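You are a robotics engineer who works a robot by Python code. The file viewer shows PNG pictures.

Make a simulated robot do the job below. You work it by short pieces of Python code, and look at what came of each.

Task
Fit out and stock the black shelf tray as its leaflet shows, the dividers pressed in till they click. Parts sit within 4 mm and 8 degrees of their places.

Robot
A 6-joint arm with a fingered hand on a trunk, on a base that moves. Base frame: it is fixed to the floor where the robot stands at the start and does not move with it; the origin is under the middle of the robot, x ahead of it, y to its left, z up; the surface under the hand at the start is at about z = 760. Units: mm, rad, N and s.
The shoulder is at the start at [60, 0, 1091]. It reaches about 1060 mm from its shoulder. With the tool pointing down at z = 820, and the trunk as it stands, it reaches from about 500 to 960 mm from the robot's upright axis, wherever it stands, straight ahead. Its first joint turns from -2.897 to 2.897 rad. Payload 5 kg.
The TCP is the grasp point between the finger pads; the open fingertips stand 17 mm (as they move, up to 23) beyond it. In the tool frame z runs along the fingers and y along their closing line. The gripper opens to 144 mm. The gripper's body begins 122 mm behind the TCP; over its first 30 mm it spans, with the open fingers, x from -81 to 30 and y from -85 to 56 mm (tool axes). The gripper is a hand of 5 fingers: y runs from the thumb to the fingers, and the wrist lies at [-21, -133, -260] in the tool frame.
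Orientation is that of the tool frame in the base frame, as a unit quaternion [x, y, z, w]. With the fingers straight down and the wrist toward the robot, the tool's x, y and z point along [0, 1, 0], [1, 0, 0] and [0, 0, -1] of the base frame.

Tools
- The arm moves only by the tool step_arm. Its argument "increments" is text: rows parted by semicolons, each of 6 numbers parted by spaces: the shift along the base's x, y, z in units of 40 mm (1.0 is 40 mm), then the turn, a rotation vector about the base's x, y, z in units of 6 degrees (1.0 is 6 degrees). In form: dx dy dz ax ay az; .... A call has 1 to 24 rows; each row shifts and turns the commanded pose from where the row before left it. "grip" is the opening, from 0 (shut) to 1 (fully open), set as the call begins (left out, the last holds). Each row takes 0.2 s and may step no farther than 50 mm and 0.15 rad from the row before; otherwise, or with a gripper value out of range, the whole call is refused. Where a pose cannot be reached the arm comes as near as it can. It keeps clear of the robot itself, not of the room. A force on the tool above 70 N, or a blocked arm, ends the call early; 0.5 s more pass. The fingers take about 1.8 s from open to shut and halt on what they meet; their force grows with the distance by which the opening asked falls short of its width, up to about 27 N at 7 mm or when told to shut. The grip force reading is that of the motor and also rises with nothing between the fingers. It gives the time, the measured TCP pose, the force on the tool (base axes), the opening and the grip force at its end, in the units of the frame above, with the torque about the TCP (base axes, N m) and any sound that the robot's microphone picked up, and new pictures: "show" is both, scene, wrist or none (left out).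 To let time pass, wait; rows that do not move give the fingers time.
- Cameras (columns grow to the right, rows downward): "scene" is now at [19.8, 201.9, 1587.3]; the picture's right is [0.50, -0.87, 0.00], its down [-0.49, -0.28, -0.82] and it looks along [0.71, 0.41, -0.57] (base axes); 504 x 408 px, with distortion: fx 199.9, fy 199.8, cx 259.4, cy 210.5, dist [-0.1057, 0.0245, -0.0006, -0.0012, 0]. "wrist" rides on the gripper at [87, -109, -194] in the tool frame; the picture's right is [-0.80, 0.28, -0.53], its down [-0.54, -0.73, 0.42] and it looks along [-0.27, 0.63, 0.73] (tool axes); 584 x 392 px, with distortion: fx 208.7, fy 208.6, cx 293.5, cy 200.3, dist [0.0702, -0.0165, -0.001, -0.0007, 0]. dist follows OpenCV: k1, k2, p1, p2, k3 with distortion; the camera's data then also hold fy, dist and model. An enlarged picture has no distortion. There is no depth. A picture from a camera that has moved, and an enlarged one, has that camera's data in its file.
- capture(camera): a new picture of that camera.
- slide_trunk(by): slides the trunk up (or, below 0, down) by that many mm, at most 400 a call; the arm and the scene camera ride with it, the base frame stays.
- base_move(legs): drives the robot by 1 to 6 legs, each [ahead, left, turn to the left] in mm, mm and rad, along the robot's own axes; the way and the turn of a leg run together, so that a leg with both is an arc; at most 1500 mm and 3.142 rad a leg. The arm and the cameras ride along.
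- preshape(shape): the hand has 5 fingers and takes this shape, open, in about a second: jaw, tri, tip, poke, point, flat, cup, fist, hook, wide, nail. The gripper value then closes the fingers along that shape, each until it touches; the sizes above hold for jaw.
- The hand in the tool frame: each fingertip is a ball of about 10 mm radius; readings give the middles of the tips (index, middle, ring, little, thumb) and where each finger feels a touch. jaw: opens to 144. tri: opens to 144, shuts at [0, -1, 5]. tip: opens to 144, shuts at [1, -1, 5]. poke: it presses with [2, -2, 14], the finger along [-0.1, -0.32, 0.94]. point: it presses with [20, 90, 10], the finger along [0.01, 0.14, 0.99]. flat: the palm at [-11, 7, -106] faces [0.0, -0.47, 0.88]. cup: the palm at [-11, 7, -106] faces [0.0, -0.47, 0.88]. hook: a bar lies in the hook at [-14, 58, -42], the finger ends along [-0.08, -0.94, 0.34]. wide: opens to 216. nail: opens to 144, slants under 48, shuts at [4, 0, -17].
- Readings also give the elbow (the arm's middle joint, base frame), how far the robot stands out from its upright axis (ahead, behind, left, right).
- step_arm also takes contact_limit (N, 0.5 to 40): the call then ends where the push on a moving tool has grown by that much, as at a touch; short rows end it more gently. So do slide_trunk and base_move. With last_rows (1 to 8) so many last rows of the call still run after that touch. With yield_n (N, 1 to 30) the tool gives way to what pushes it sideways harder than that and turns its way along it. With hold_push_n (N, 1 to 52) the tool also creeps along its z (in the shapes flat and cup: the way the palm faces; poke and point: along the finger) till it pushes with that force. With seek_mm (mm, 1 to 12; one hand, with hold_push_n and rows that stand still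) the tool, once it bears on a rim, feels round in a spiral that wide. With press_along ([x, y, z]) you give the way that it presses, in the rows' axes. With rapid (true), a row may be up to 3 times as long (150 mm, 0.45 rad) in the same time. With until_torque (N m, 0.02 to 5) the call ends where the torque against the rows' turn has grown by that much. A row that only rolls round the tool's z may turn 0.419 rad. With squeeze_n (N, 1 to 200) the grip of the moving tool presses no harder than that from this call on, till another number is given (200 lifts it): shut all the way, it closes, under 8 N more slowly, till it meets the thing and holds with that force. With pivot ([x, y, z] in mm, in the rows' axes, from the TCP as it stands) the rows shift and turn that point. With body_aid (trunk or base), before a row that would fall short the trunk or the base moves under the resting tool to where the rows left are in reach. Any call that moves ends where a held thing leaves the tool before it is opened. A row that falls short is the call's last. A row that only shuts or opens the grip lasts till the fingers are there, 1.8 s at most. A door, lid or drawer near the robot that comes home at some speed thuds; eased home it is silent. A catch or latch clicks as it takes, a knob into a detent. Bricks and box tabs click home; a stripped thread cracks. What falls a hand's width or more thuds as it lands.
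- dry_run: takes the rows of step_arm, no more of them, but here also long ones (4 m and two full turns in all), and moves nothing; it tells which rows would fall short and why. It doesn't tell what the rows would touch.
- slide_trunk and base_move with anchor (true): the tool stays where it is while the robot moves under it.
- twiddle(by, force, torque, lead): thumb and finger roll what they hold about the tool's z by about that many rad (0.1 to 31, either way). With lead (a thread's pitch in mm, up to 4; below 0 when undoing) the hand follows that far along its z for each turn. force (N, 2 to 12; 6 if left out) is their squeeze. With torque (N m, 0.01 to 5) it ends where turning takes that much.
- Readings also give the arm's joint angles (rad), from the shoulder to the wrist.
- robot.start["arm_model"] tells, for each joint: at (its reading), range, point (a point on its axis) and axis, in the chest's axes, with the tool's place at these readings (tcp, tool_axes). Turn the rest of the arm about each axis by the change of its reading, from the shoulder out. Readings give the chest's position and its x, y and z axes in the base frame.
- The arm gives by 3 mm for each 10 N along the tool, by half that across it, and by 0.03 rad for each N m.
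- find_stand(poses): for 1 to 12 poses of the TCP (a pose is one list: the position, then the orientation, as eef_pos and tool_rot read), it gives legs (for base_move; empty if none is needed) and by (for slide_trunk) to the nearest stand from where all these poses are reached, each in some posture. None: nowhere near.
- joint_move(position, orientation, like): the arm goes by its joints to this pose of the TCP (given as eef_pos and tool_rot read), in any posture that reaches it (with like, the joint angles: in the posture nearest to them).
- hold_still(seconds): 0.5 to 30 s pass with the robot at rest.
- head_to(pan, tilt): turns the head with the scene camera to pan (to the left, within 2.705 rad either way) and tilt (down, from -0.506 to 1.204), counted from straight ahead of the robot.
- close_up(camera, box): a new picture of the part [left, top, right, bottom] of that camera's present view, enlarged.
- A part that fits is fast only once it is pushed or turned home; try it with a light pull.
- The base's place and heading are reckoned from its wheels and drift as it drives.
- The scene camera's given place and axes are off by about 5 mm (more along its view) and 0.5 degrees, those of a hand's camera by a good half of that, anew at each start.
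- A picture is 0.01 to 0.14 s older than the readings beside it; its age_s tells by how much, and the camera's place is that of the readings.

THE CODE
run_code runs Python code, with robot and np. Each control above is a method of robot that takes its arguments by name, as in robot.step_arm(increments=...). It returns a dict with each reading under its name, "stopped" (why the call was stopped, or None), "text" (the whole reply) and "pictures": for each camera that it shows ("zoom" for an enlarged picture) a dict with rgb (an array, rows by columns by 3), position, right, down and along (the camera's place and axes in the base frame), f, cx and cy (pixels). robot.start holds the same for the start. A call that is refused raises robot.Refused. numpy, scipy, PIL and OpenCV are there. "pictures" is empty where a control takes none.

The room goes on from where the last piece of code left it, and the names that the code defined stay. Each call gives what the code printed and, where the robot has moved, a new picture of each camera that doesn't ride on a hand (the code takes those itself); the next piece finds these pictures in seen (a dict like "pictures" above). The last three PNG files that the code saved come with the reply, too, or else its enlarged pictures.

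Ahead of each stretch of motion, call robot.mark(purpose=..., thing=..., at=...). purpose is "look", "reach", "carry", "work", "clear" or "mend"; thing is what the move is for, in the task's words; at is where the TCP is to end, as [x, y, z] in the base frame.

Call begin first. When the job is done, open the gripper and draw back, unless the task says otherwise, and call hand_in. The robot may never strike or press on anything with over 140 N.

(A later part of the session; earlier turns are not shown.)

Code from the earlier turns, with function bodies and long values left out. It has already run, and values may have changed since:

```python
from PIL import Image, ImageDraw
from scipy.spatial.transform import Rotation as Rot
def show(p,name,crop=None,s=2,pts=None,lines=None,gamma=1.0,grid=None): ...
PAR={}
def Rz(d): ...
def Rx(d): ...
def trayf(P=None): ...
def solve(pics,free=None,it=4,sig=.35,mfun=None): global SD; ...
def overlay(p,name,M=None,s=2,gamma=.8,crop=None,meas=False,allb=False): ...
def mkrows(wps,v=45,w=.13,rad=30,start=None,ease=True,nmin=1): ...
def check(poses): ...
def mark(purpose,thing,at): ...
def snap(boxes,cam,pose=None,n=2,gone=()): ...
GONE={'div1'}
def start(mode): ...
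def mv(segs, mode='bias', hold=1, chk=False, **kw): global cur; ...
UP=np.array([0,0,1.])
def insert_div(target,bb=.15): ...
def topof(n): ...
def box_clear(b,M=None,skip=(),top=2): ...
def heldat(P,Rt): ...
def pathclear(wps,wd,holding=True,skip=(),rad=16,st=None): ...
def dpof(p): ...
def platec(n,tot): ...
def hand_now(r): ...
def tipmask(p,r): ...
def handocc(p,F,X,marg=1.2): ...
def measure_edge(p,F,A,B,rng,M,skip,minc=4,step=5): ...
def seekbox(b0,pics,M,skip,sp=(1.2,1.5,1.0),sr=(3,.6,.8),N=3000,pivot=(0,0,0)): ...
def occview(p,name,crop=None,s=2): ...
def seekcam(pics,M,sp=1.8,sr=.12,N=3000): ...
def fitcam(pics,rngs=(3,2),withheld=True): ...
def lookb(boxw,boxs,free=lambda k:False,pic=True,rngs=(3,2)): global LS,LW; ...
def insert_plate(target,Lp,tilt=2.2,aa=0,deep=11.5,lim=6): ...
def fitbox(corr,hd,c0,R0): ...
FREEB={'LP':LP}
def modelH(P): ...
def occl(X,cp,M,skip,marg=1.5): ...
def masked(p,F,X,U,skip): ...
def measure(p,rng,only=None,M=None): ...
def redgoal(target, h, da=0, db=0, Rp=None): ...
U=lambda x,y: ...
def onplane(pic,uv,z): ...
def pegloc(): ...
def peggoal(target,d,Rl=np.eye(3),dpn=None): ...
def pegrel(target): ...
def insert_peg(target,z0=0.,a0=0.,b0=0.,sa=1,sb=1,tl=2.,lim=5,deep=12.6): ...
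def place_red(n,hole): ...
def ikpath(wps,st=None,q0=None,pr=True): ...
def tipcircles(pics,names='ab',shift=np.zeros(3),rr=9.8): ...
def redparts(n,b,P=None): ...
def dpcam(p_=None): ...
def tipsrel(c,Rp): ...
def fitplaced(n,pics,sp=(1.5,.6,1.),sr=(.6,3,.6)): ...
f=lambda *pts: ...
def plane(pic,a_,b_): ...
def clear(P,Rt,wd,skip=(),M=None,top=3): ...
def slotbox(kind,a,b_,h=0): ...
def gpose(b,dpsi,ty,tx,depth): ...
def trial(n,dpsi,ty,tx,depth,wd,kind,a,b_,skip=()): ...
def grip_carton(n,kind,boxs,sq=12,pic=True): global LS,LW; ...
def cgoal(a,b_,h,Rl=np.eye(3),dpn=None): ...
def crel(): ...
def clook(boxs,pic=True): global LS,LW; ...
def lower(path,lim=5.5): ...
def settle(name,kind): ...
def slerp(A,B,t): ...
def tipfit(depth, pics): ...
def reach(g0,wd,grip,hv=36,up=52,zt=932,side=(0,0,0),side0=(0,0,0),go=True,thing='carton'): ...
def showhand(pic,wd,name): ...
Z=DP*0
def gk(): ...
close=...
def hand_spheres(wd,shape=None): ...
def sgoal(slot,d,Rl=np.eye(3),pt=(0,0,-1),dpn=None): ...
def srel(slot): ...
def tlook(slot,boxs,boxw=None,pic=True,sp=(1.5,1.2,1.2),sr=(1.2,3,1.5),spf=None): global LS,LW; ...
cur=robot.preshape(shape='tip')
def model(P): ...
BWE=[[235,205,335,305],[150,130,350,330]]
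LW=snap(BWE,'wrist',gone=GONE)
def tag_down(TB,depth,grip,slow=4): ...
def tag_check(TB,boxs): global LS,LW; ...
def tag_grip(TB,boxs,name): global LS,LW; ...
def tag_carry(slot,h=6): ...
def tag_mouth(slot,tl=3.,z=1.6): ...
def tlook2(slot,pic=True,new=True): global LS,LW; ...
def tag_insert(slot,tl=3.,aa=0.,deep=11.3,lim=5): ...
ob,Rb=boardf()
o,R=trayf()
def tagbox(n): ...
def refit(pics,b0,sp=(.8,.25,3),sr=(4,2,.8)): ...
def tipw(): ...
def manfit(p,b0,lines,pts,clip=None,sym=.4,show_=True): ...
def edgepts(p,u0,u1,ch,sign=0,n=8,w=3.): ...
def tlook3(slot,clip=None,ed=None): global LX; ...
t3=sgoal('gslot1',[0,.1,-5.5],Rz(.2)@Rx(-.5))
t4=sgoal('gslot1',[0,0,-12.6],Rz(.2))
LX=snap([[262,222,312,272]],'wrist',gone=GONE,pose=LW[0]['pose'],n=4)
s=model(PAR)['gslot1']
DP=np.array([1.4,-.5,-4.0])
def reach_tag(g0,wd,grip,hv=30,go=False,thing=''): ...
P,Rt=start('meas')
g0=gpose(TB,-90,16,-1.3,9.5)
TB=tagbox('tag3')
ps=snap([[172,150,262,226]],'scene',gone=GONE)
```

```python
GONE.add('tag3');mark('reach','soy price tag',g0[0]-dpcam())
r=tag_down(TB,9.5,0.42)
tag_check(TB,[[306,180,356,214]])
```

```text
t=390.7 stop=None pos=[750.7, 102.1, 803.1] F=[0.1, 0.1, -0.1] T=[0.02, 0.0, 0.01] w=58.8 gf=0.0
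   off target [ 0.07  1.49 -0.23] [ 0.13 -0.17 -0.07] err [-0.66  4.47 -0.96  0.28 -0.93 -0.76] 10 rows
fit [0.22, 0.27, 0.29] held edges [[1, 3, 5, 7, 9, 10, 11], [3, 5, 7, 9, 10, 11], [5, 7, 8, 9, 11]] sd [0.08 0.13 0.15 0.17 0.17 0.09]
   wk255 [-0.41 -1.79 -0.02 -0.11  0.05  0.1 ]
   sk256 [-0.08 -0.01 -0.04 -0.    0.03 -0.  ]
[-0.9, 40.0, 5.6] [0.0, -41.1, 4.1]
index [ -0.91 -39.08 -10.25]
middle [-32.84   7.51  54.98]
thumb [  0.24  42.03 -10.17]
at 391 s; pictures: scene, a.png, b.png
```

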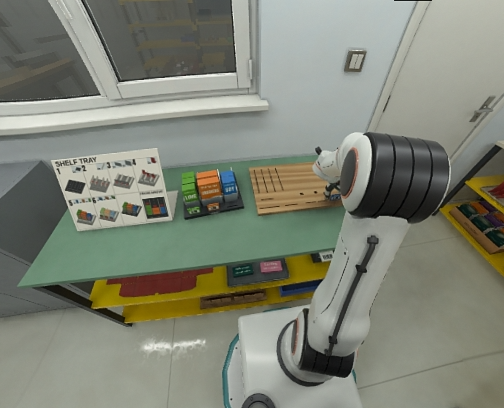

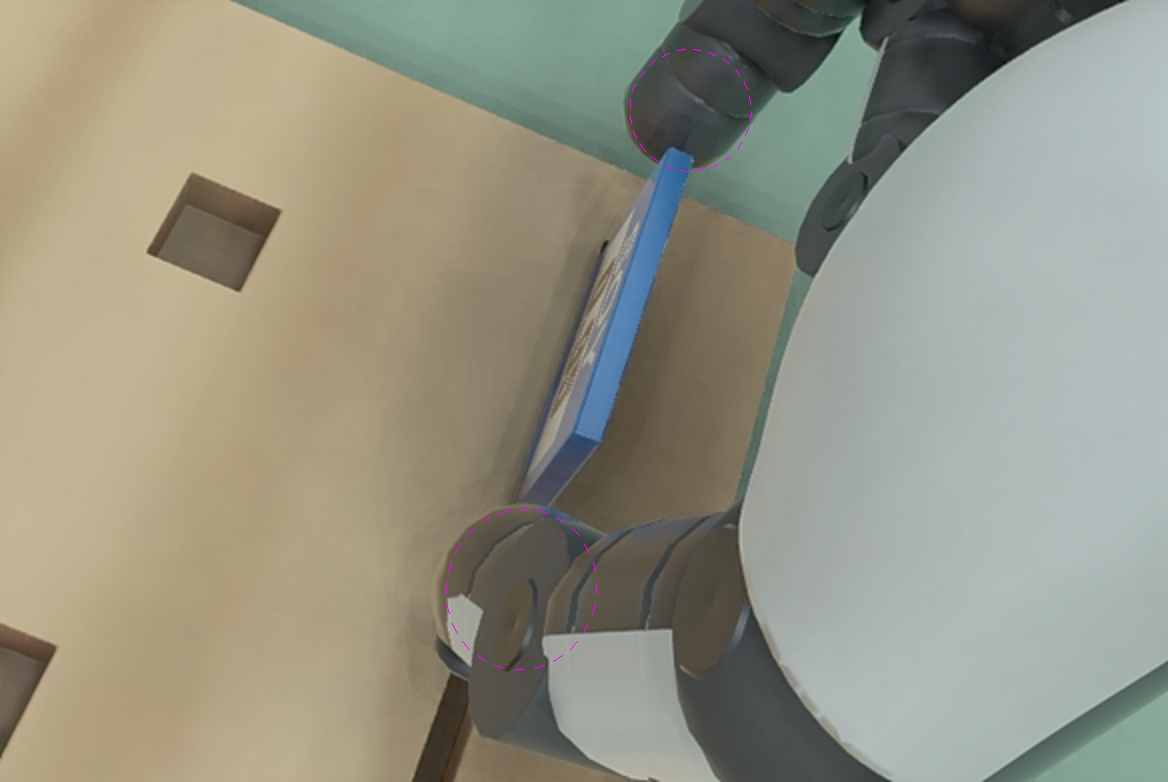

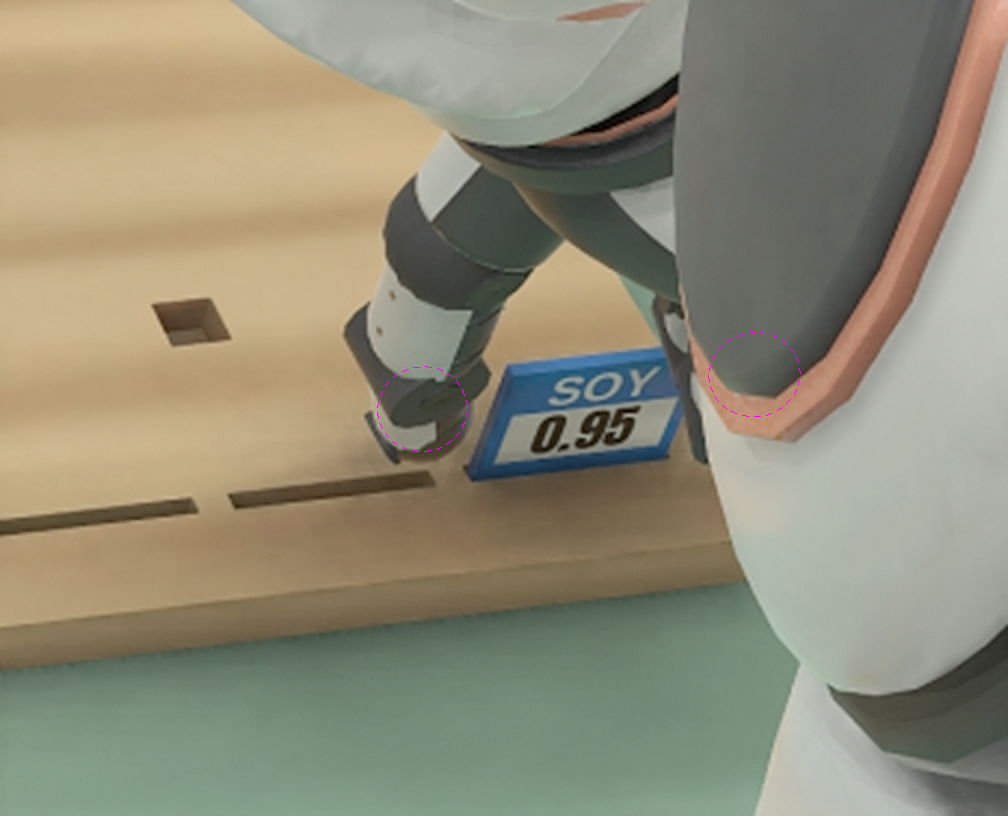

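```python
tag_grip(TB,[[306,180,356,214]],'soy')
tlook('gslot3',[[306,176,356,210]],boxw=BWE,spf=(.3,.8))
LREF=snap([[262,222,312,272]],'wrist',gone=GONE,pose=LW[0]['pose'],n=4);show(LREF[0],'c',gamma=.5)
P,Rt=start('bias')
wps=[(P+np.array([0,0,20.])+Rb@[0,10,0],None),sgoal('gslot3',[-10,-70,40],dpn=Z),sgoal('gslot3',[-2,-12,26],Rx(-1),dpn=Z),sgoal('gslot3',[0,-1.5,8],Rx(-2.5),dpn=Z)]
pathclear(wps,48,rad=16)
for z,tl in((3,-3),(-10,0)):
    g=sgoal('gslot3',[0,0,z],Rx(tl),dpn=Z);print(clear(g[0]+DP,g[1],46,top=3),clear(g[0]+DP,g[1],54,top=2))
```

```text
t=392.2 stop=None pos=[750.4, 102.2, 803.0] F=[0.5, -1.6, -0.1] T=[-0.01, -0.03, -0.01] w=41.9 gf=20.7 mean force=[0.32, -0.6, 0.26] touch=[[0.0, 23.9, 6.4], None, None, None, [-0.3, -23.6, 4.0]]
[-0.3, 30.7, 6.7] [0.2, -32.9, 4.3]
seek [-0.2   1.33  0.39  0.02  0.41 -0.42]
fit [0.27, 0.26, 0.18] held edges [[1, 5, 7, 10], [5, 7, 10], [5, 7, 8, 9, 11]] sd [0.11 0.18 0.22 0.39 0.28 0.14]
   wk257 [-0.33 -1.63  0.09 -0.1   0.07  0.1 ]
   sk258 [-0.07 -0.02 -0.03 -0.01  0.02 -0.01]
moved [-0.23  1.05  0.46] [-0.76  0.34 -0.43]
index [  0.25 -30.69 -12.13]
middle [-34.51   7.01  63.58]
thumb [  0.07  32.93 -10.26]
t=393.2 stop=None pos=[748.7, 103.2, 817.3] F=[0.2, 0.1, -0.1] T=[-0.03, -0.02, 0.03] w=41.9 gf=19.9 touch=[[-0.3, 24.1, 5.1], None, None, None, [0.0, -24.4, 3.5]]
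   off target [-1.7  1.  -0.7] [0. 0. 0.] err [-2.66  5.57 -1.76  0.17 -0.94 -0.78] 3 rows
fit [0.19, 0.25, 0.32] held edges [[1, 3, 5, 6, 7, 10], [3, 5, 6, 7, 10], [4, 5, 7, 8, 9, 11]] sd [0.08 0.16 0.19 0.21 0.13 0.13]
   wk259 [-0.5  -1.35  0.01 -0.04  0.03  0.06]
   sk260 [-0.11  0.05  0.06  0.01  0.04 -0.01]
rel gslot3 [[-79.34, -435.33, 2.2], [-82.15, -459.18, 2.62], [-84.97, -483.02, 3.04]] rot [-1.01 -0.06 -6.73]
   moved in hand [ 0.03  0.11 -0.3 ] [-0.27 -0.42 -0.24]
hand [(12.9, 'T2'), (21.6, 'P2'), (25.0, 'P3'), (25.7, 'K2')] part [(7.0, 'tray'), (14.1, 'board'), (28.8, 'P3'), (31.6, 'P2')]
[(9.8, 'T2', [0.0, -37.0, -2.0]), (20.2, 'P2', [0.0, -34.0, 4.0]), (22.3, 'tray', [0.0, -40.0, 12.0])] [(6.3, 'T2', [0.0, -41.0, -2.0]), (20.0, 'P2', [0.0, -38.0, 4.0])]
[(6.9, 'T2', [1.0, -43.0, -16.0]), (11.3, 'tray', [0.0, 39.0, 12.0]), (20.4, 'P2', [0.0, -34.0, 4.0])] [(4.3, 'T2', [1.0, -46.0, -16.0]), (11.4, 'tray', [0.0, 43.0, 12.0])]
at 393 s; pictures: scene, a.png, b.png, c.png
```

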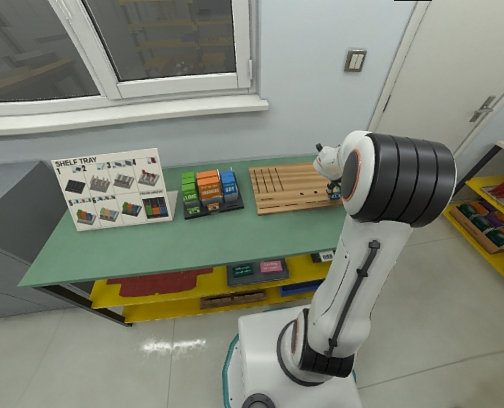

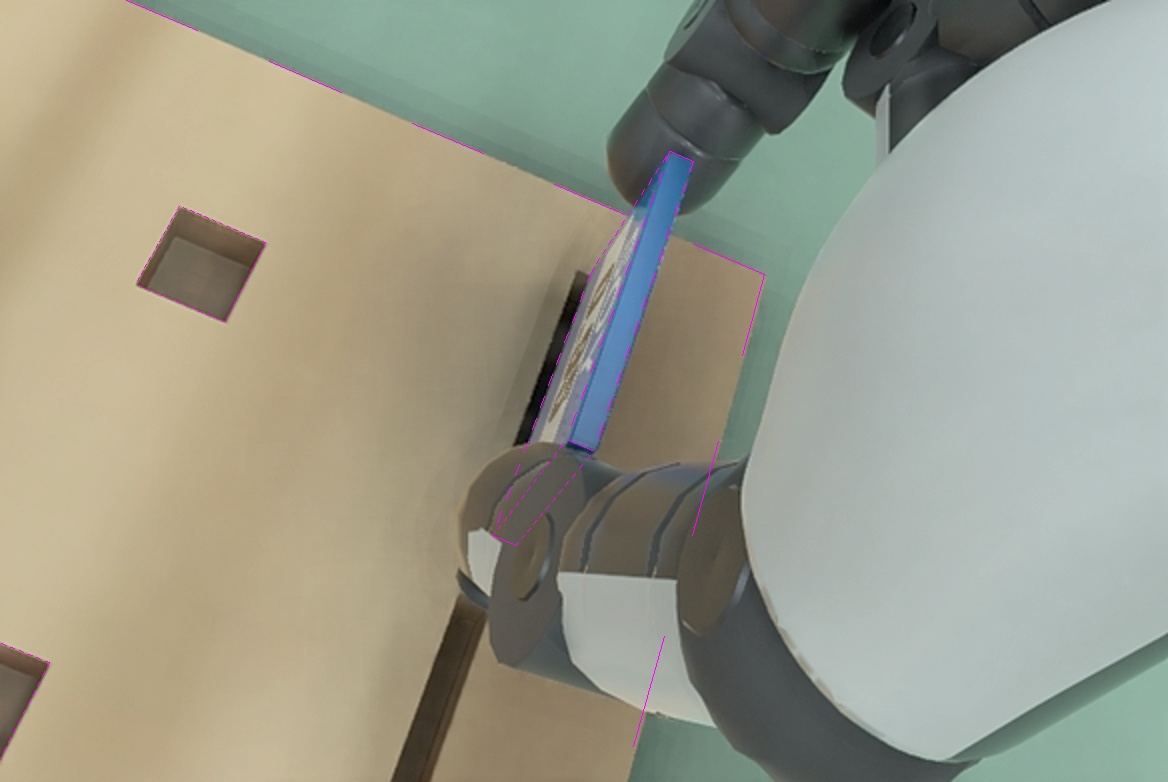

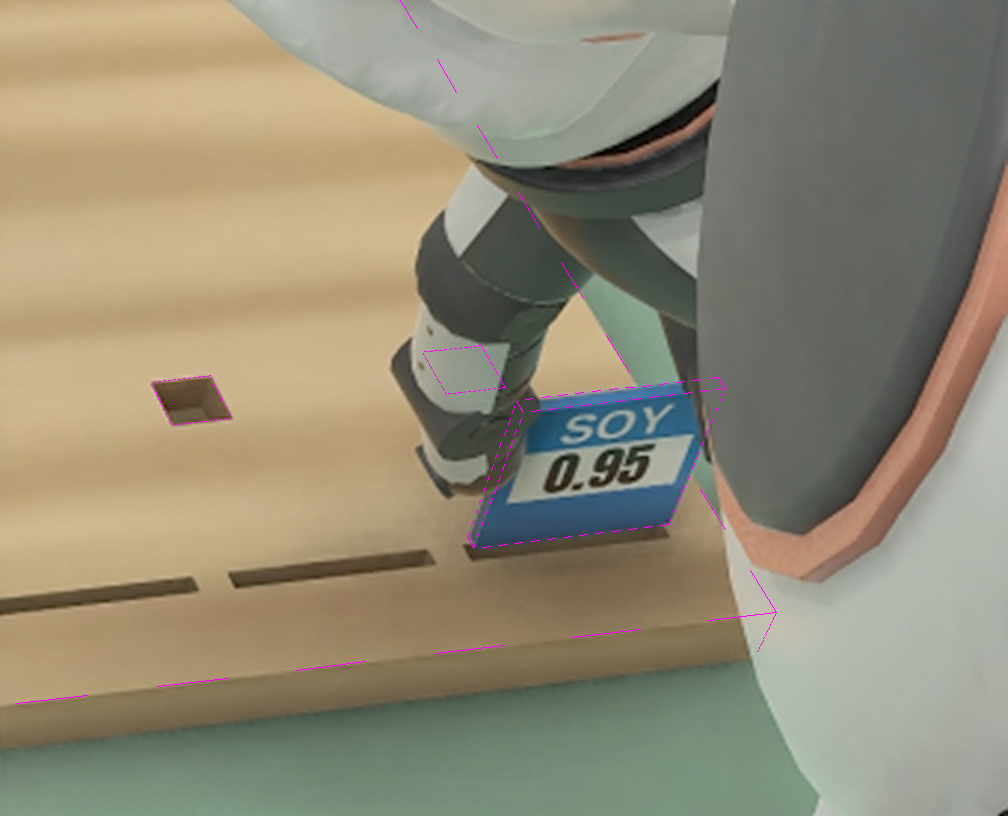

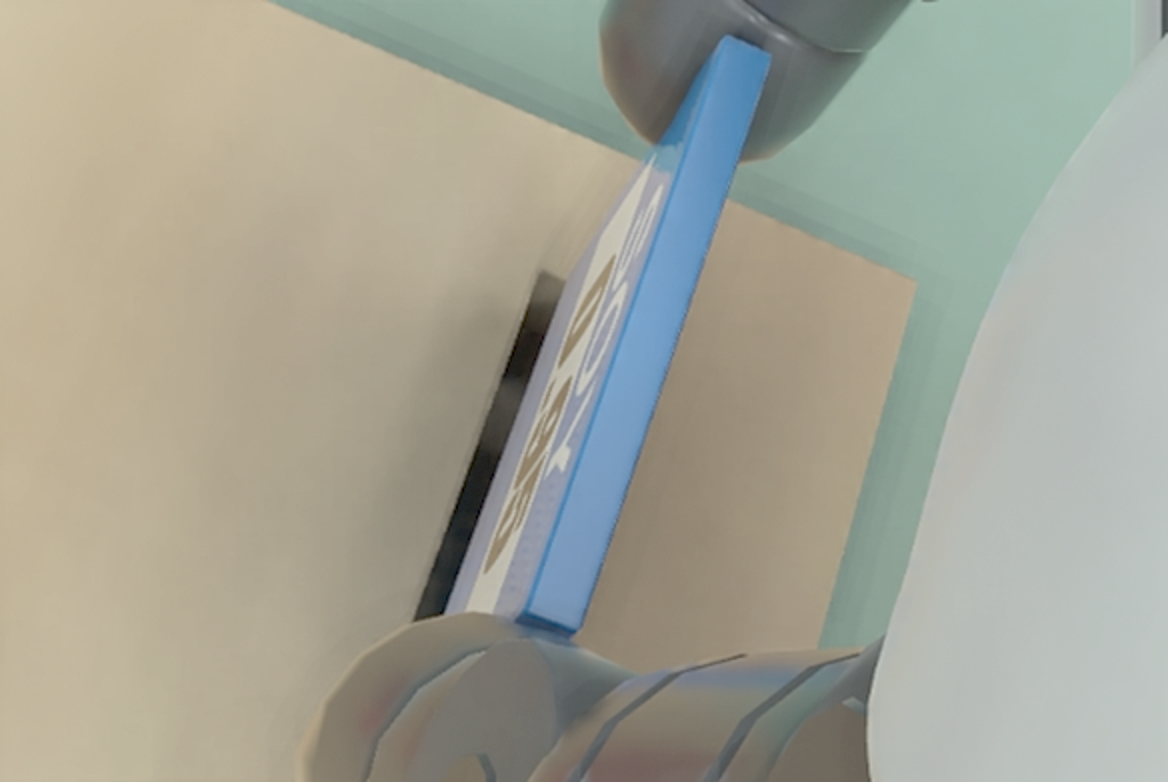

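```python
r=mv([(wps,dict(v=40,rad=16))],chk=True)
tlook2('gslot3',pic=False)
LX=snap([[262,222,312,272]],'wrist',gone=GONE,pose=LW[0]['pose'],n=4);overlay(LX[0],'a',M=modelH(PAR),gamma=.5);overlay(LW[0],'b',M=modelH(PAR),gamma=.5)
```

```text
ik err 0.0 min [-0.58  0.15  1.7  -1.21  0.82  1.78] max [ 0.32  0.43  2.02 -1.14  1.48  2.05] step [0.08 0.06 0.06 0.02 0.06 0.03]
t=397.3 stop=None pos=[646.0, 555.3, 820.3] F=[-0.6, -0.3, 0.1] T=[-0.03, 0.04, -0.01] w=42.0 gf=20.1 touch=[[-0.2, 24.5, 5.3], None, None, None, [0.8, -23.7, 4.0]]
   off target [ 0.61 -0.59 -2.44] [-0.12 -0.18 -0.02] err [-1.17  3.96 -3.29  0.22 -0.79 -0.68] 15 rows
all   rel gslot3 [[0.08, 23.52, 3.97], [0.06, -0.46, 5.08], [0.04, -24.45, 6.19]] rot [-2.65 -0.09 -0.05]
fixed rel gslot3 [[0.15, 23.49, 3.58], [0.11, -0.5, 4.74], [0.08, -24.48, 5.91]] rot [-2.78 -0.07 -0.08]
[0.46, 0.15, 0.26] ['D3', 'D4', 'P2', 'P3', 'T2', 'bd0', 'bd1', 'bd2', 'bd3', 'bh0', 'board', 'bs2', 'hole34', 'tray']
at 397 s; pictures: scene, a.png, b.png
```

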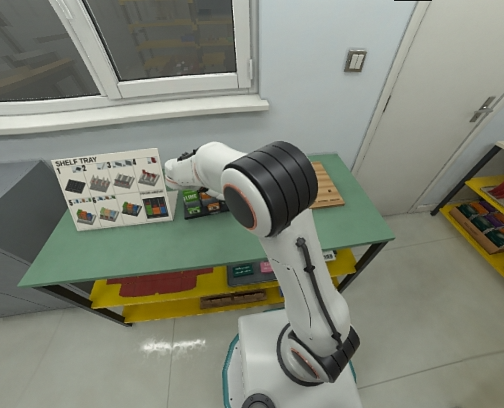

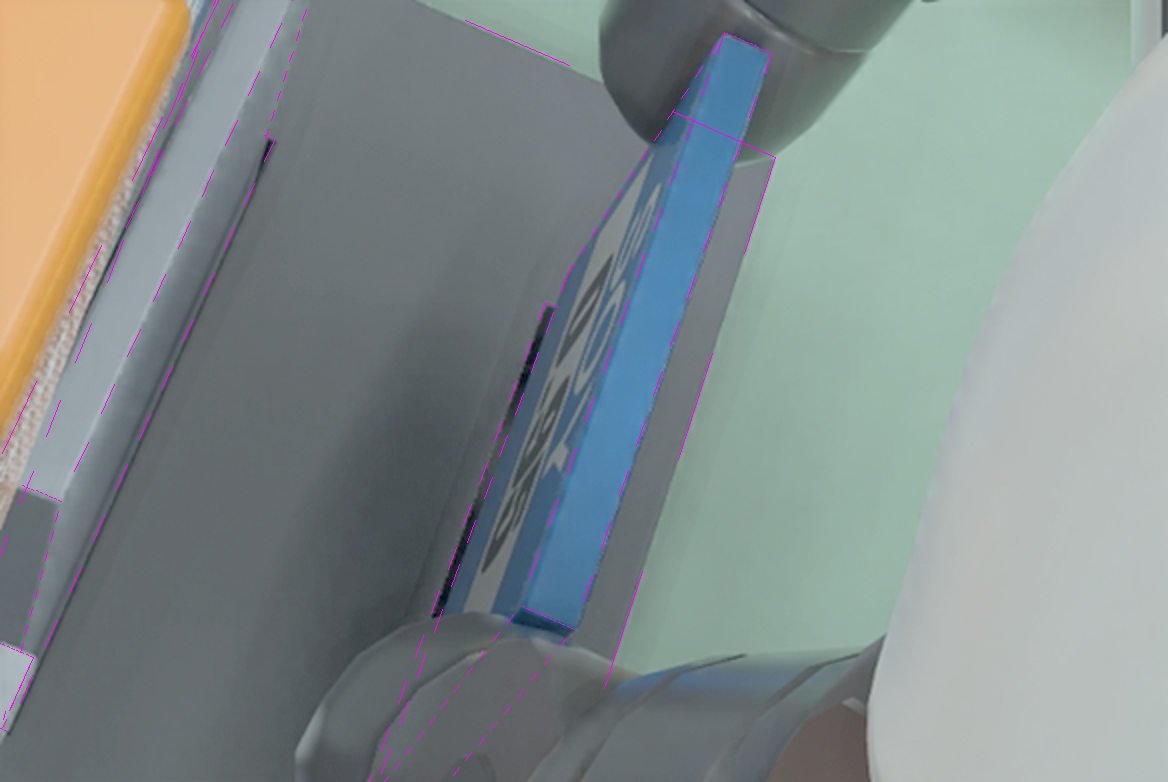

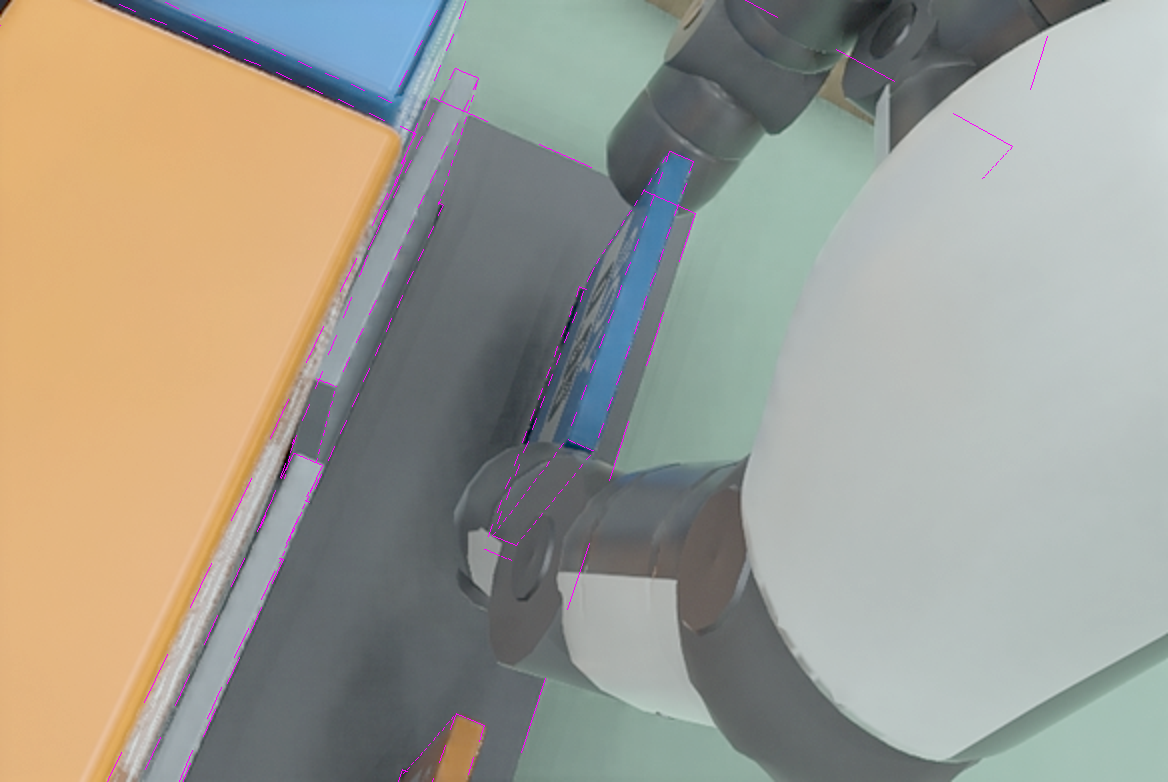

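```python
mark('carry','soy price tag into the right front slot',sgoal('gslot3',[0,0,-10])[0])
slot='gslot3';tl=3.;aa=.1
t1=sgoal(slot,[aa,23.0,-1.6],Rx(-tl),pt=(0,1,-1))
t2=sgoal(slot,[aa,24.3,-2.2],Rx(-tl*.95),pt=(0,1,-1));t3=sgoal(slot,[aa,.3,-4.8]);t4=sgoal(slot,[aa,.1,-12.4])
r=mv([([t1],dict(v=1.8,ease=False)),([t2,t3],dict(v=1.8,w=.02,rad=0,ease=False)),([t4],dict(v=2.0,ease=False))],mode='meas',contact_limit=4)
tlook2('gslot3',pic=False)
LX=snap([[262,222,312,272]],'wrist',gone=GONE,pose=LW[0]['pose'],n=4);overlay(LX[0],'a',M=modelH(PAR),gamma=.5);show(LW[0],'b',gamma=.5)
```

```text
t=399.8 stop=None pos=[645.4, 555.4, 804.7] F=[1.1, -0.3, 1.2] T=[-0.05, 0.01, -0.07] w=43.2 gf=19.8 touch=[[-0.1, 24.2, 5.3], None, None, None, [-0.9, -23.8, 3.6]]
   off target [-1.19  1.39  1.57] [-0.16  0.07 -0.2 ] err [-2.36  5.35 -1.71  0.04 -0.7  -0.92] 12 rows
all   rel gslot3 [[-0.28, 23.96, -11.33], [-0.34, -0.05, -11.3], [-0.4, -24.06, -11.26]] rot [-0.08  0.17 -0.15]
fixed rel gslot3 [[-0.22, 24.02, -11.51], [-0.3, 0.0, -11.43], [-0.38, -24.01, -11.35]] rot [-0.19  0.19 -0.19]
[0.54, 0.12, 0.39] ['D3', 'D4', 'P2', 'P3', 'T2', 'bd0', 'bd1', 'bd2', 'bd3', 'board', 'bs2', 'hole34', 'tray']
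at 400 s; pictures: scene, a.png, b.png
```

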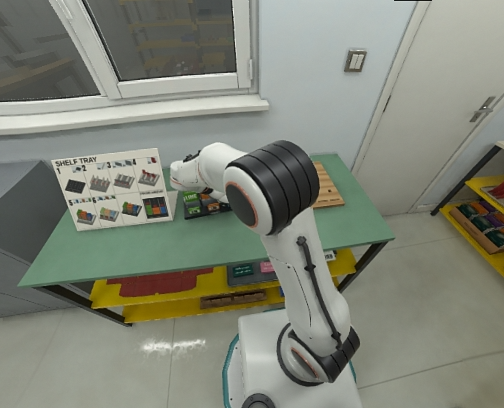

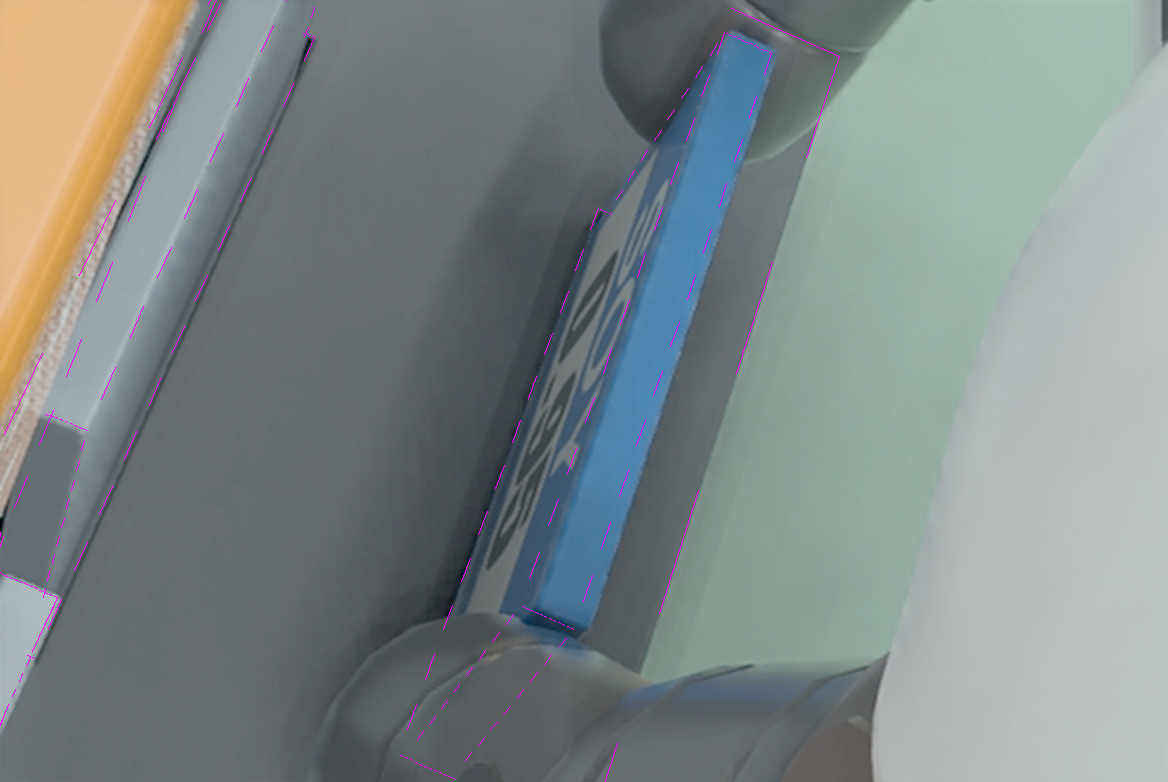

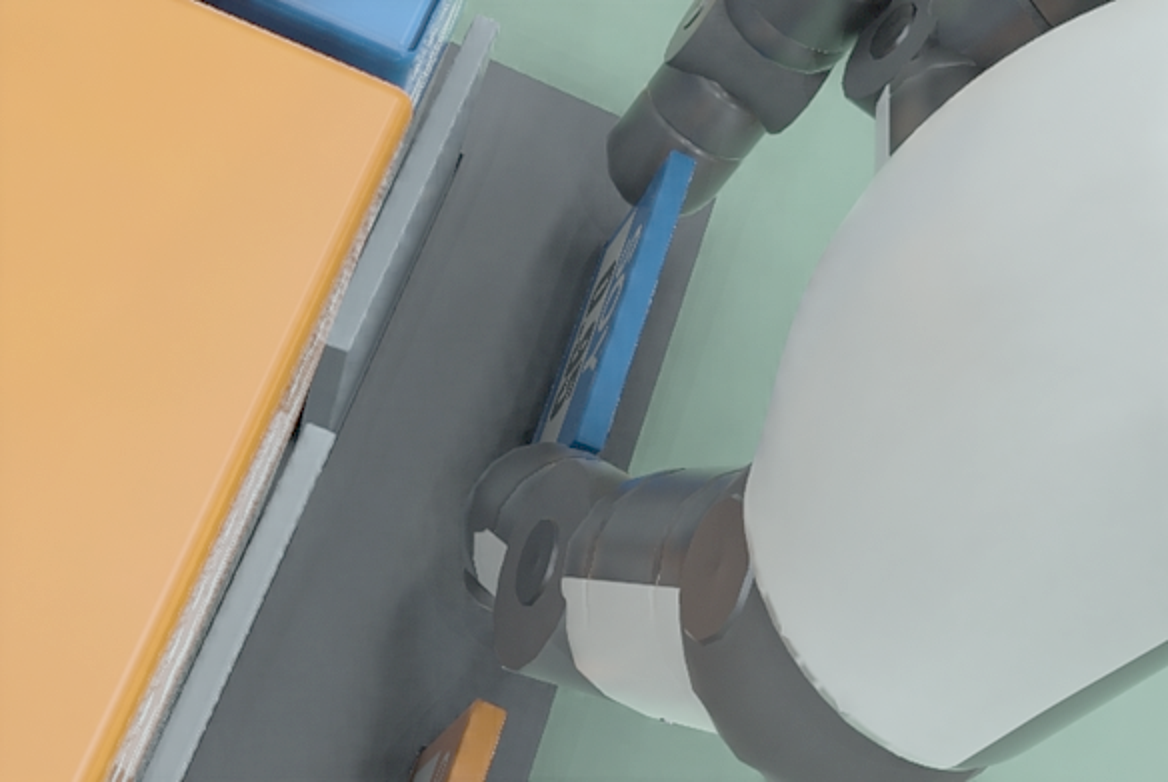

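```python
s=model(PAR)['gslot3']
FREEB['T3']=(s[0]+s[1]@[0,0,16.6],s[1].copy(),np.array([1.95,24,16.6]),'plate')
P,Rt=start('meas');print(clear(P+dpcam(),Rt,54,top=4))
END=np.array([620.,320.,930.])
mark('clear','soy price tag',END)
close(0.37)
assert cur['gripper_width']>51 and not cur.get('touch')
P,Rt=start('bias')
wps=[(P+34*UP+R@[-3,-1,0],None),(P+70*UP+R@[-30,-50,0],None),(END,None)]
pathclear([(w+DP,r_) for w,r_ in wps],54,holding=False,rad=18,st=[P+DP,Rt])
rows,poses=mkrows(wps,start=[P,Rt],v=40,w=.14,rad=18);print(len(rows));check(poses)
```

```text
[(3.0, 'T3', [0.0, -38.0, 4.0]), (3.4, 'T2', [1.0, -46.0, -16.0]), (10.9, 'tray', [0.0, 43.0, 12.0]), (19.4, 'P2', [0.0, -38.0, 4.0])]
t=401.3 stop=None pos=[645.9, 554.9, 804.5] F=[-0.3, -0.3, 0.1] T=[-0.03, -0.03, 0.0] w=52.8 gf=0.0 mean force=[0.18, -0.33, 0.94]
hand [(1.0, 'T3'), (9.5, 'T2'), (20.7, 'P2'), (21.1, 'tray')] part []
9
ik err 0.0 min [-0.56 -0.16  1.73 -1.17  1.29  1.72] max [-0.19  0.4   2.13 -1.13  1.45  2.05] step [0.07 0.09 0.07 0.01 0.03 0.05]
at 401 s; pictures: scene
```

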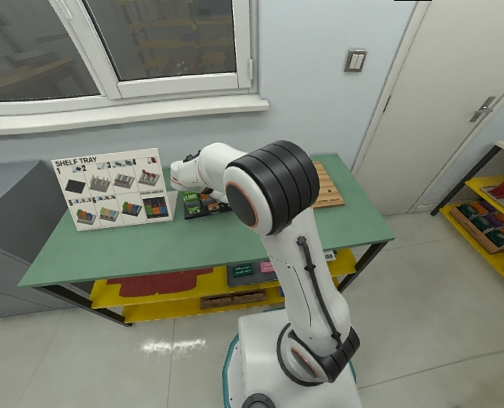

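```python
dp=lookb(BWE,[],pic=False);b=FREEB['T3'];tipsrel(b[0]+16.6*UP,b[1]);DP=dpcam();print(DP)
overlay(LW[0],'a',gamma=.5)
P,Rt=start('meas')
for db in(-1,0,1):
    wps=[(P+34*UP+R@[-5,db,0],None),(P+70*UP+R@[-30,-50,0],None),(END,None)]
    pathclear([(w+DP,r_) for w,r_ in wps],53,holding=False,rad=14,st=[P+DP,Rt])
```

```text
fit [0.6, 0.38] [ 0.29 -0.12 -0.38 -0.12 -0.01  0.17] dp [ 0.66 -0.52 -0.13]
index [  0.32 -36.77 -11.6 ]
middle [-31.85   4.95  56.46]
thumb [ -0.82  36.63 -10.74]
[ 1.01  0.86 -4.69]
hand [(2.2, 'T3'), (7.9, 'T2'), (20.1, 'tray'), (21.2, 'P2')] part []
hand [(2.5, 'T3'), (7.6, 'T2'), (20.1, 'tray'), (21.2, 'P2')] part []
hand [(2.2, 'T3'), (7.4, 'T2'), (20.1, 'tray'), (21.2, 'P2')] part []
at 401 s; pictures: z.png, a.png
```

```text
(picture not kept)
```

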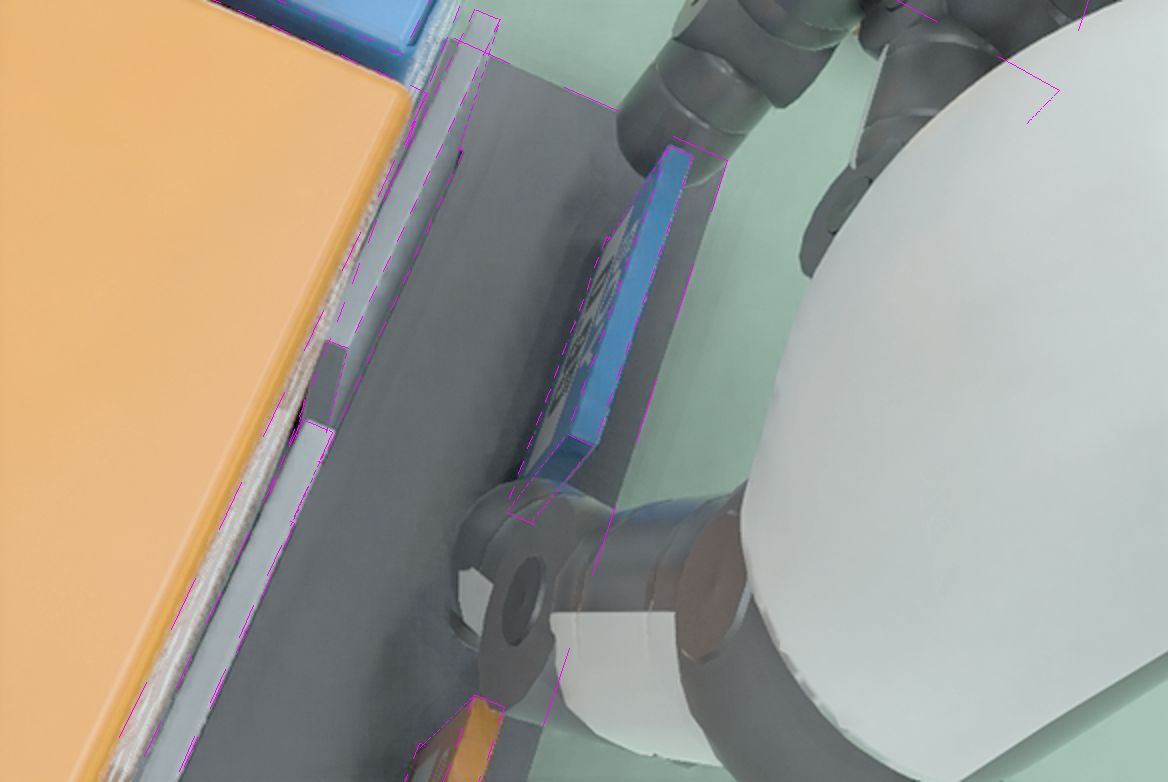

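```python
P,Rt=start('meas')
wps=[(P+36*UP+R@[-8,0,0],None),(P+72*UP+R@[-30,-50,0],None),(END,None)]
r=mv([(wps,dict(v=36,w=.14,rad=14))],mode='meas',chk=True)
ps=snap([[172,150,262,226],[180,190,250,225],[178,160,248,205]],'scene',gone=GONE,n=4)
for rng in(3,2):
    for p in ps: measure(p,rng)
    e=solve(ps,free=lambda k:k.startswith('p_') and k[2:-2]==ps[0]['pose'],it=2)
print(e);overlay(ps[0],'a',gamma=.7);show(ps[0],'b',gamma=.7)
lf=snap([[48,140,182,236]],'scene',gone=GONE,n=4);show(lf[0],'c',gamma=.9)
```

```text
ik err 0.0 min [-0.56 -0.16  1.73 -1.17  1.29  1.72] max [-0.19  0.4   2.12 -1.13  1.46  2.05] step [0.06 0.07 0.06 0.01 0.03 0.05]
t=404.4 stop=None pos=[621.3, 321.1, 931.4] F=[0.1, 0.3, -0.4] T=[0.0, -0.01, -0.01] w=53.5 gf=0.0
   off target [1.3 1.1 1.4] [0.22 0.05 0.03] err [-0.56  5.95 -0.51  0.25 -0.67 -0.75] 11 rows
[0.33, 0.45, 0.35]
at 404 s; pictures: scene, a.png, b.png, c.png
```

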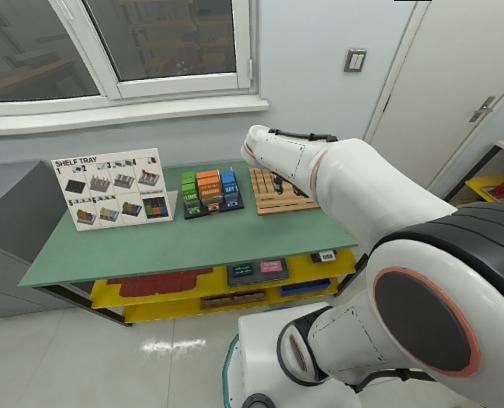

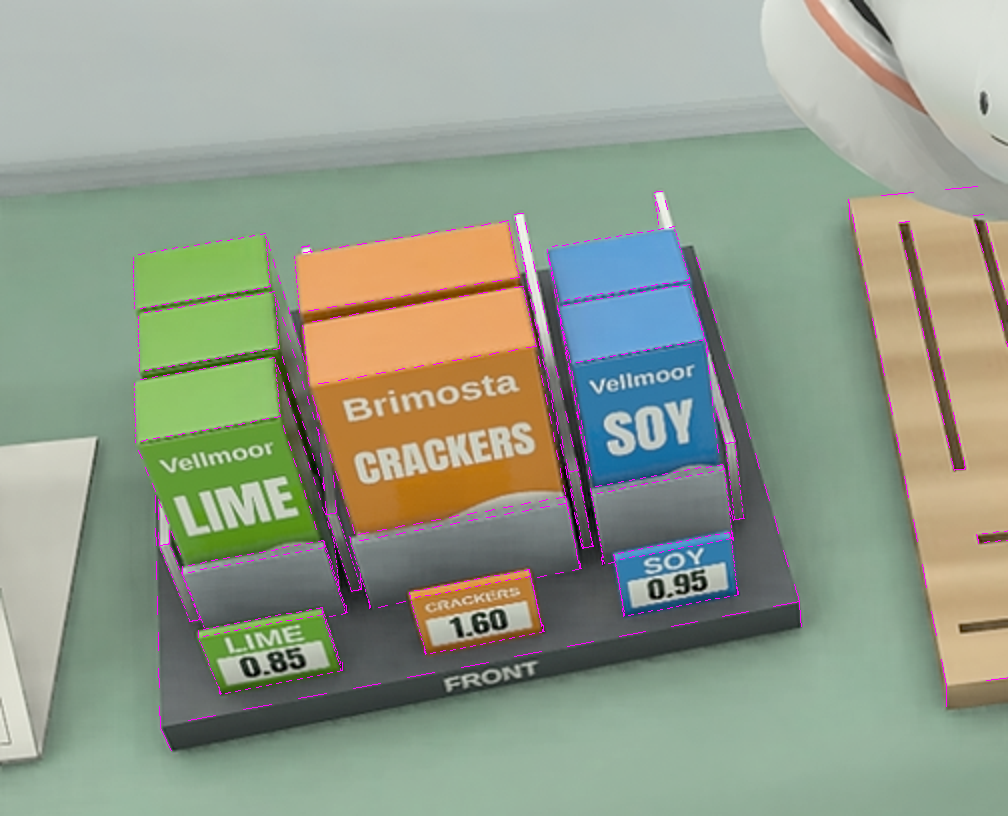

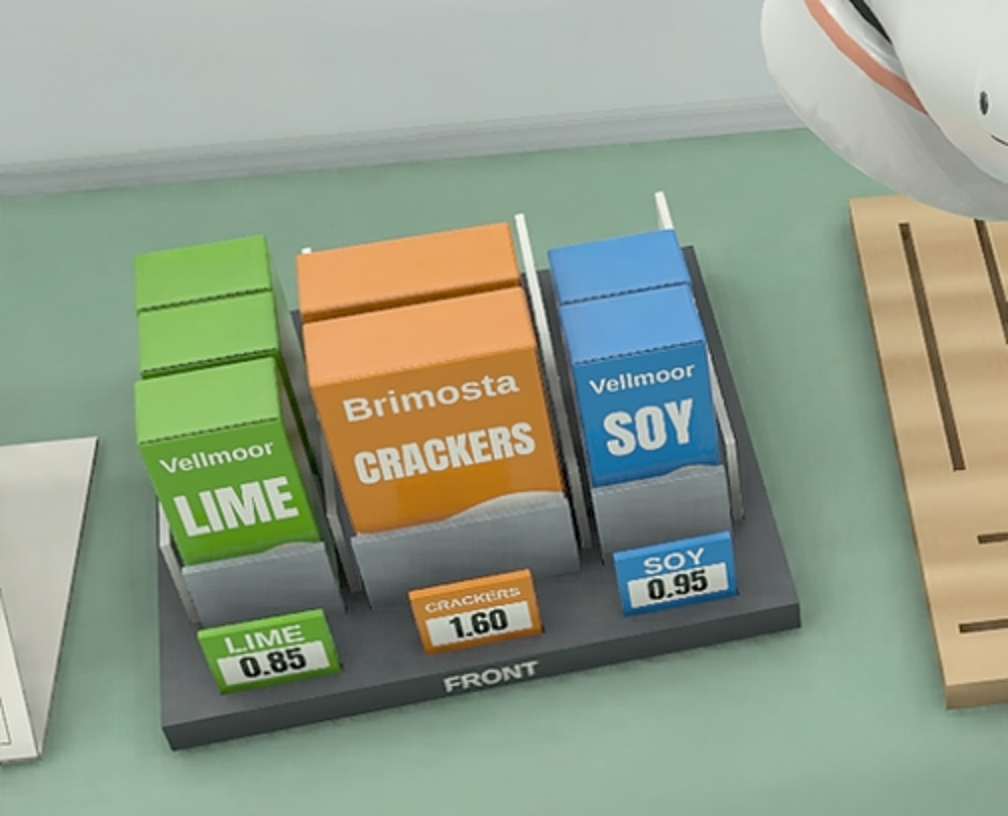

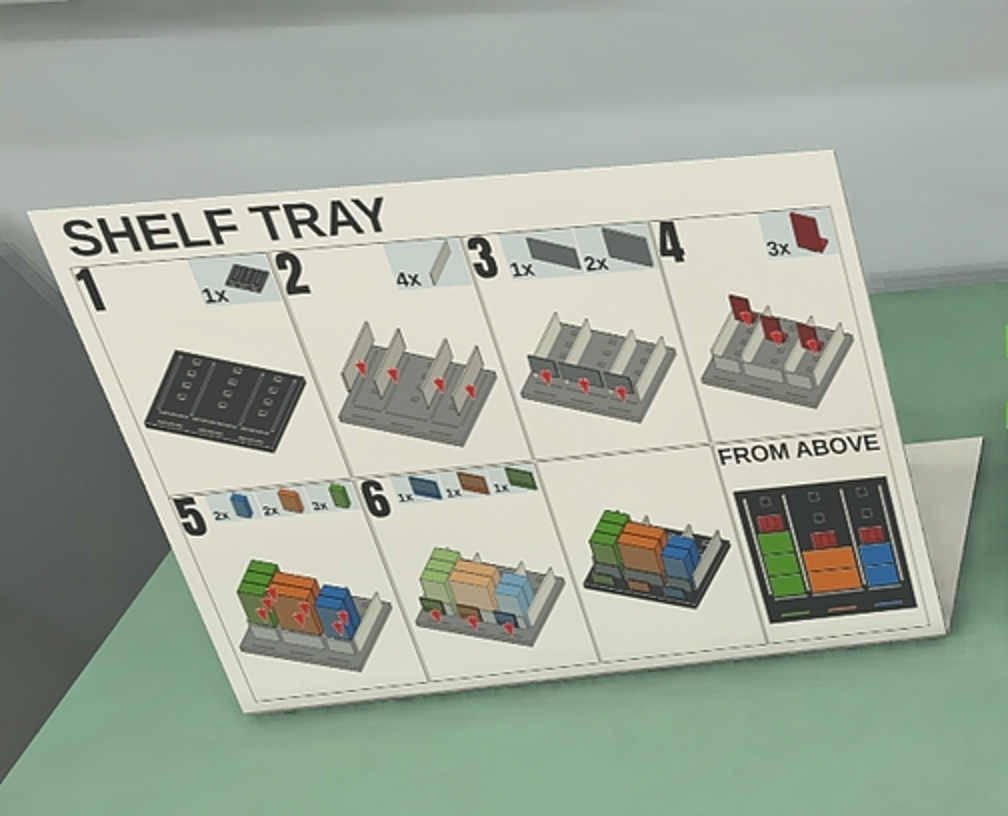

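```python
o,R=trayf();M=model(PAR)
for n in['D1','D2','D3','D4','P1','P2','P3','R1','R2','R3','L1','L2','L3','K1','K2','S2','S1','T1','T2','T3','pslot1','pslot2','pslot3']:
    b=M[n];print(n,np.round(R.T@(b[0]-o),1),np.round(b[2],1),np.round(np.degrees(Rot.from_matrix(R.T@b[1]).as_rotvec()),1))
for n in['L3','K2','S1','S2','T1','T2','T3']:
    c,Rr,d=seekbox(M[n],ps,M,n,sp=(1.2,1.2,.3 if n[0]!='T' else 1),sr=(.3,.6,1));print(n,'fit now',np.round(R.T@(c-o),1),np.round(d,1))
w=robot.capture(camera='wrist')['pictures']['wrist'];Image.fromarray(w['rgb']).resize((1168,784)).save('a.png')
s0=robot.start['pictures'];print(list(s0))
```

```text
D1 [ 20.2 115.5  22.5] [90.5  2.  22.6] [0. 0. 0.]
D2 [20.2 49.2 22.8] [90.5  2.  22.8] [0. 0. 0.]
D3 [ 20.2 -49.2  22.5] [90.5  2.  22.6] [0. 0. 0.]
D4 [  20.2 -115.5   22.5] [90.5  2.  22.6] [0. 0. 0.]
P1 [-80.2  82.4  19.6] [ 2.  28.  19.6] [0. 0. 0.]
P2 [-80.2  -0.   19.6] [ 2.  44.  19.6] [0. 0. 0.]
P3 [-78.7 -82.6  19.4] [ 2.  28.  19.6] [0.1 3.4 0.1]
R1 [49.9 82.4 34.9] [ 2.4 19.8 34.9] [0. 0. 0.]
R2 [ 9.7 -0.  34.9] [ 2.4 19.8 34.9] [0. 0. 0.]
R3 [  9.7 -82.4  34.9] [ 2.4 19.8 34.9] [0. 0. 0.]
L1 [23.4 82.7 52.5] [18.1 26.8 52.4] [0.  0.  0.2]
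L2 [-16.4  81.1  52.5] [18.1 26.8 52.4] [ 0.  0. -0.]
L3 [-57.9  83.   52.5] [18.1 26.8 52.4] [0.  0.  0.3]
K1 [-14.7  -0.1  59.8] [18.9 43.  59.8] [ 0.   0.  -0.2]
K2 [-59.1  -1.   59.8] [18.9 43.  59.8] [0.  0.  0.3]
S2 [-16.2 -83.5  52.5] [18.1 26.8 52.4] [0.  0.  0.1]
S1 [-55.3 -82.8  52.5] [18.1 26.8 52.4] [0. 0. 0.]
T1 [-112.3   82.4   17. ] [ 2. 24. 17.] [0. 0. 0.]
T2 [-112.3    0.    16.7] [ 2.  24.  16.7] [0. 0. 0.]
T3 [-112.3  -82.4   16.6] [ 2.  24.  16.6] [0. 0. 0.]
pslot1 [-80.2  82.4   0. ] [ 2.3 28.5  0. ] [0. 0. 0.]
pslot2 [-80.2  -0.    0. ] [ 2.3 44.6  0. ] [0. 0. 0.]
pslot3 [-80.2 -82.4   0. ] [ 2.3 28.5  0. ] [0. 0. 0.]
L3 fit now [-57.6  82.9  52.2] [ 0.2 -0.  -0.3 -0.3  0.3  0.2]
K2 fit now [-58.2  -0.6  59.2] [ 0.9  0.3 -0.6  0.  -0.1  0.5]
S1 fit now [-55.3 -82.8  52.4] [ 0.  -0.  -0.   0.2  0.4  0.8]
S2 fit now [-16.7 -83.6  52.4] [-0.5 -0.1 -0.1  0.   0.1  0.8]
T1 fit now [-112.9   82.4   17.2] [-0.5  0.   0.2  0.2  0.1 -0.1]
T2 fit now [-112.6    0.1   17.5] [-0.3  0.1  0.8 -0.  -0.6 -0. ]
T3 fit now [-112.1  -82.2   17.2] [ 0.2  0.2  0.6 -0.2 -0.4  0.3]
['scene', 'wrist']
at 404 s; pictures: a.png
```

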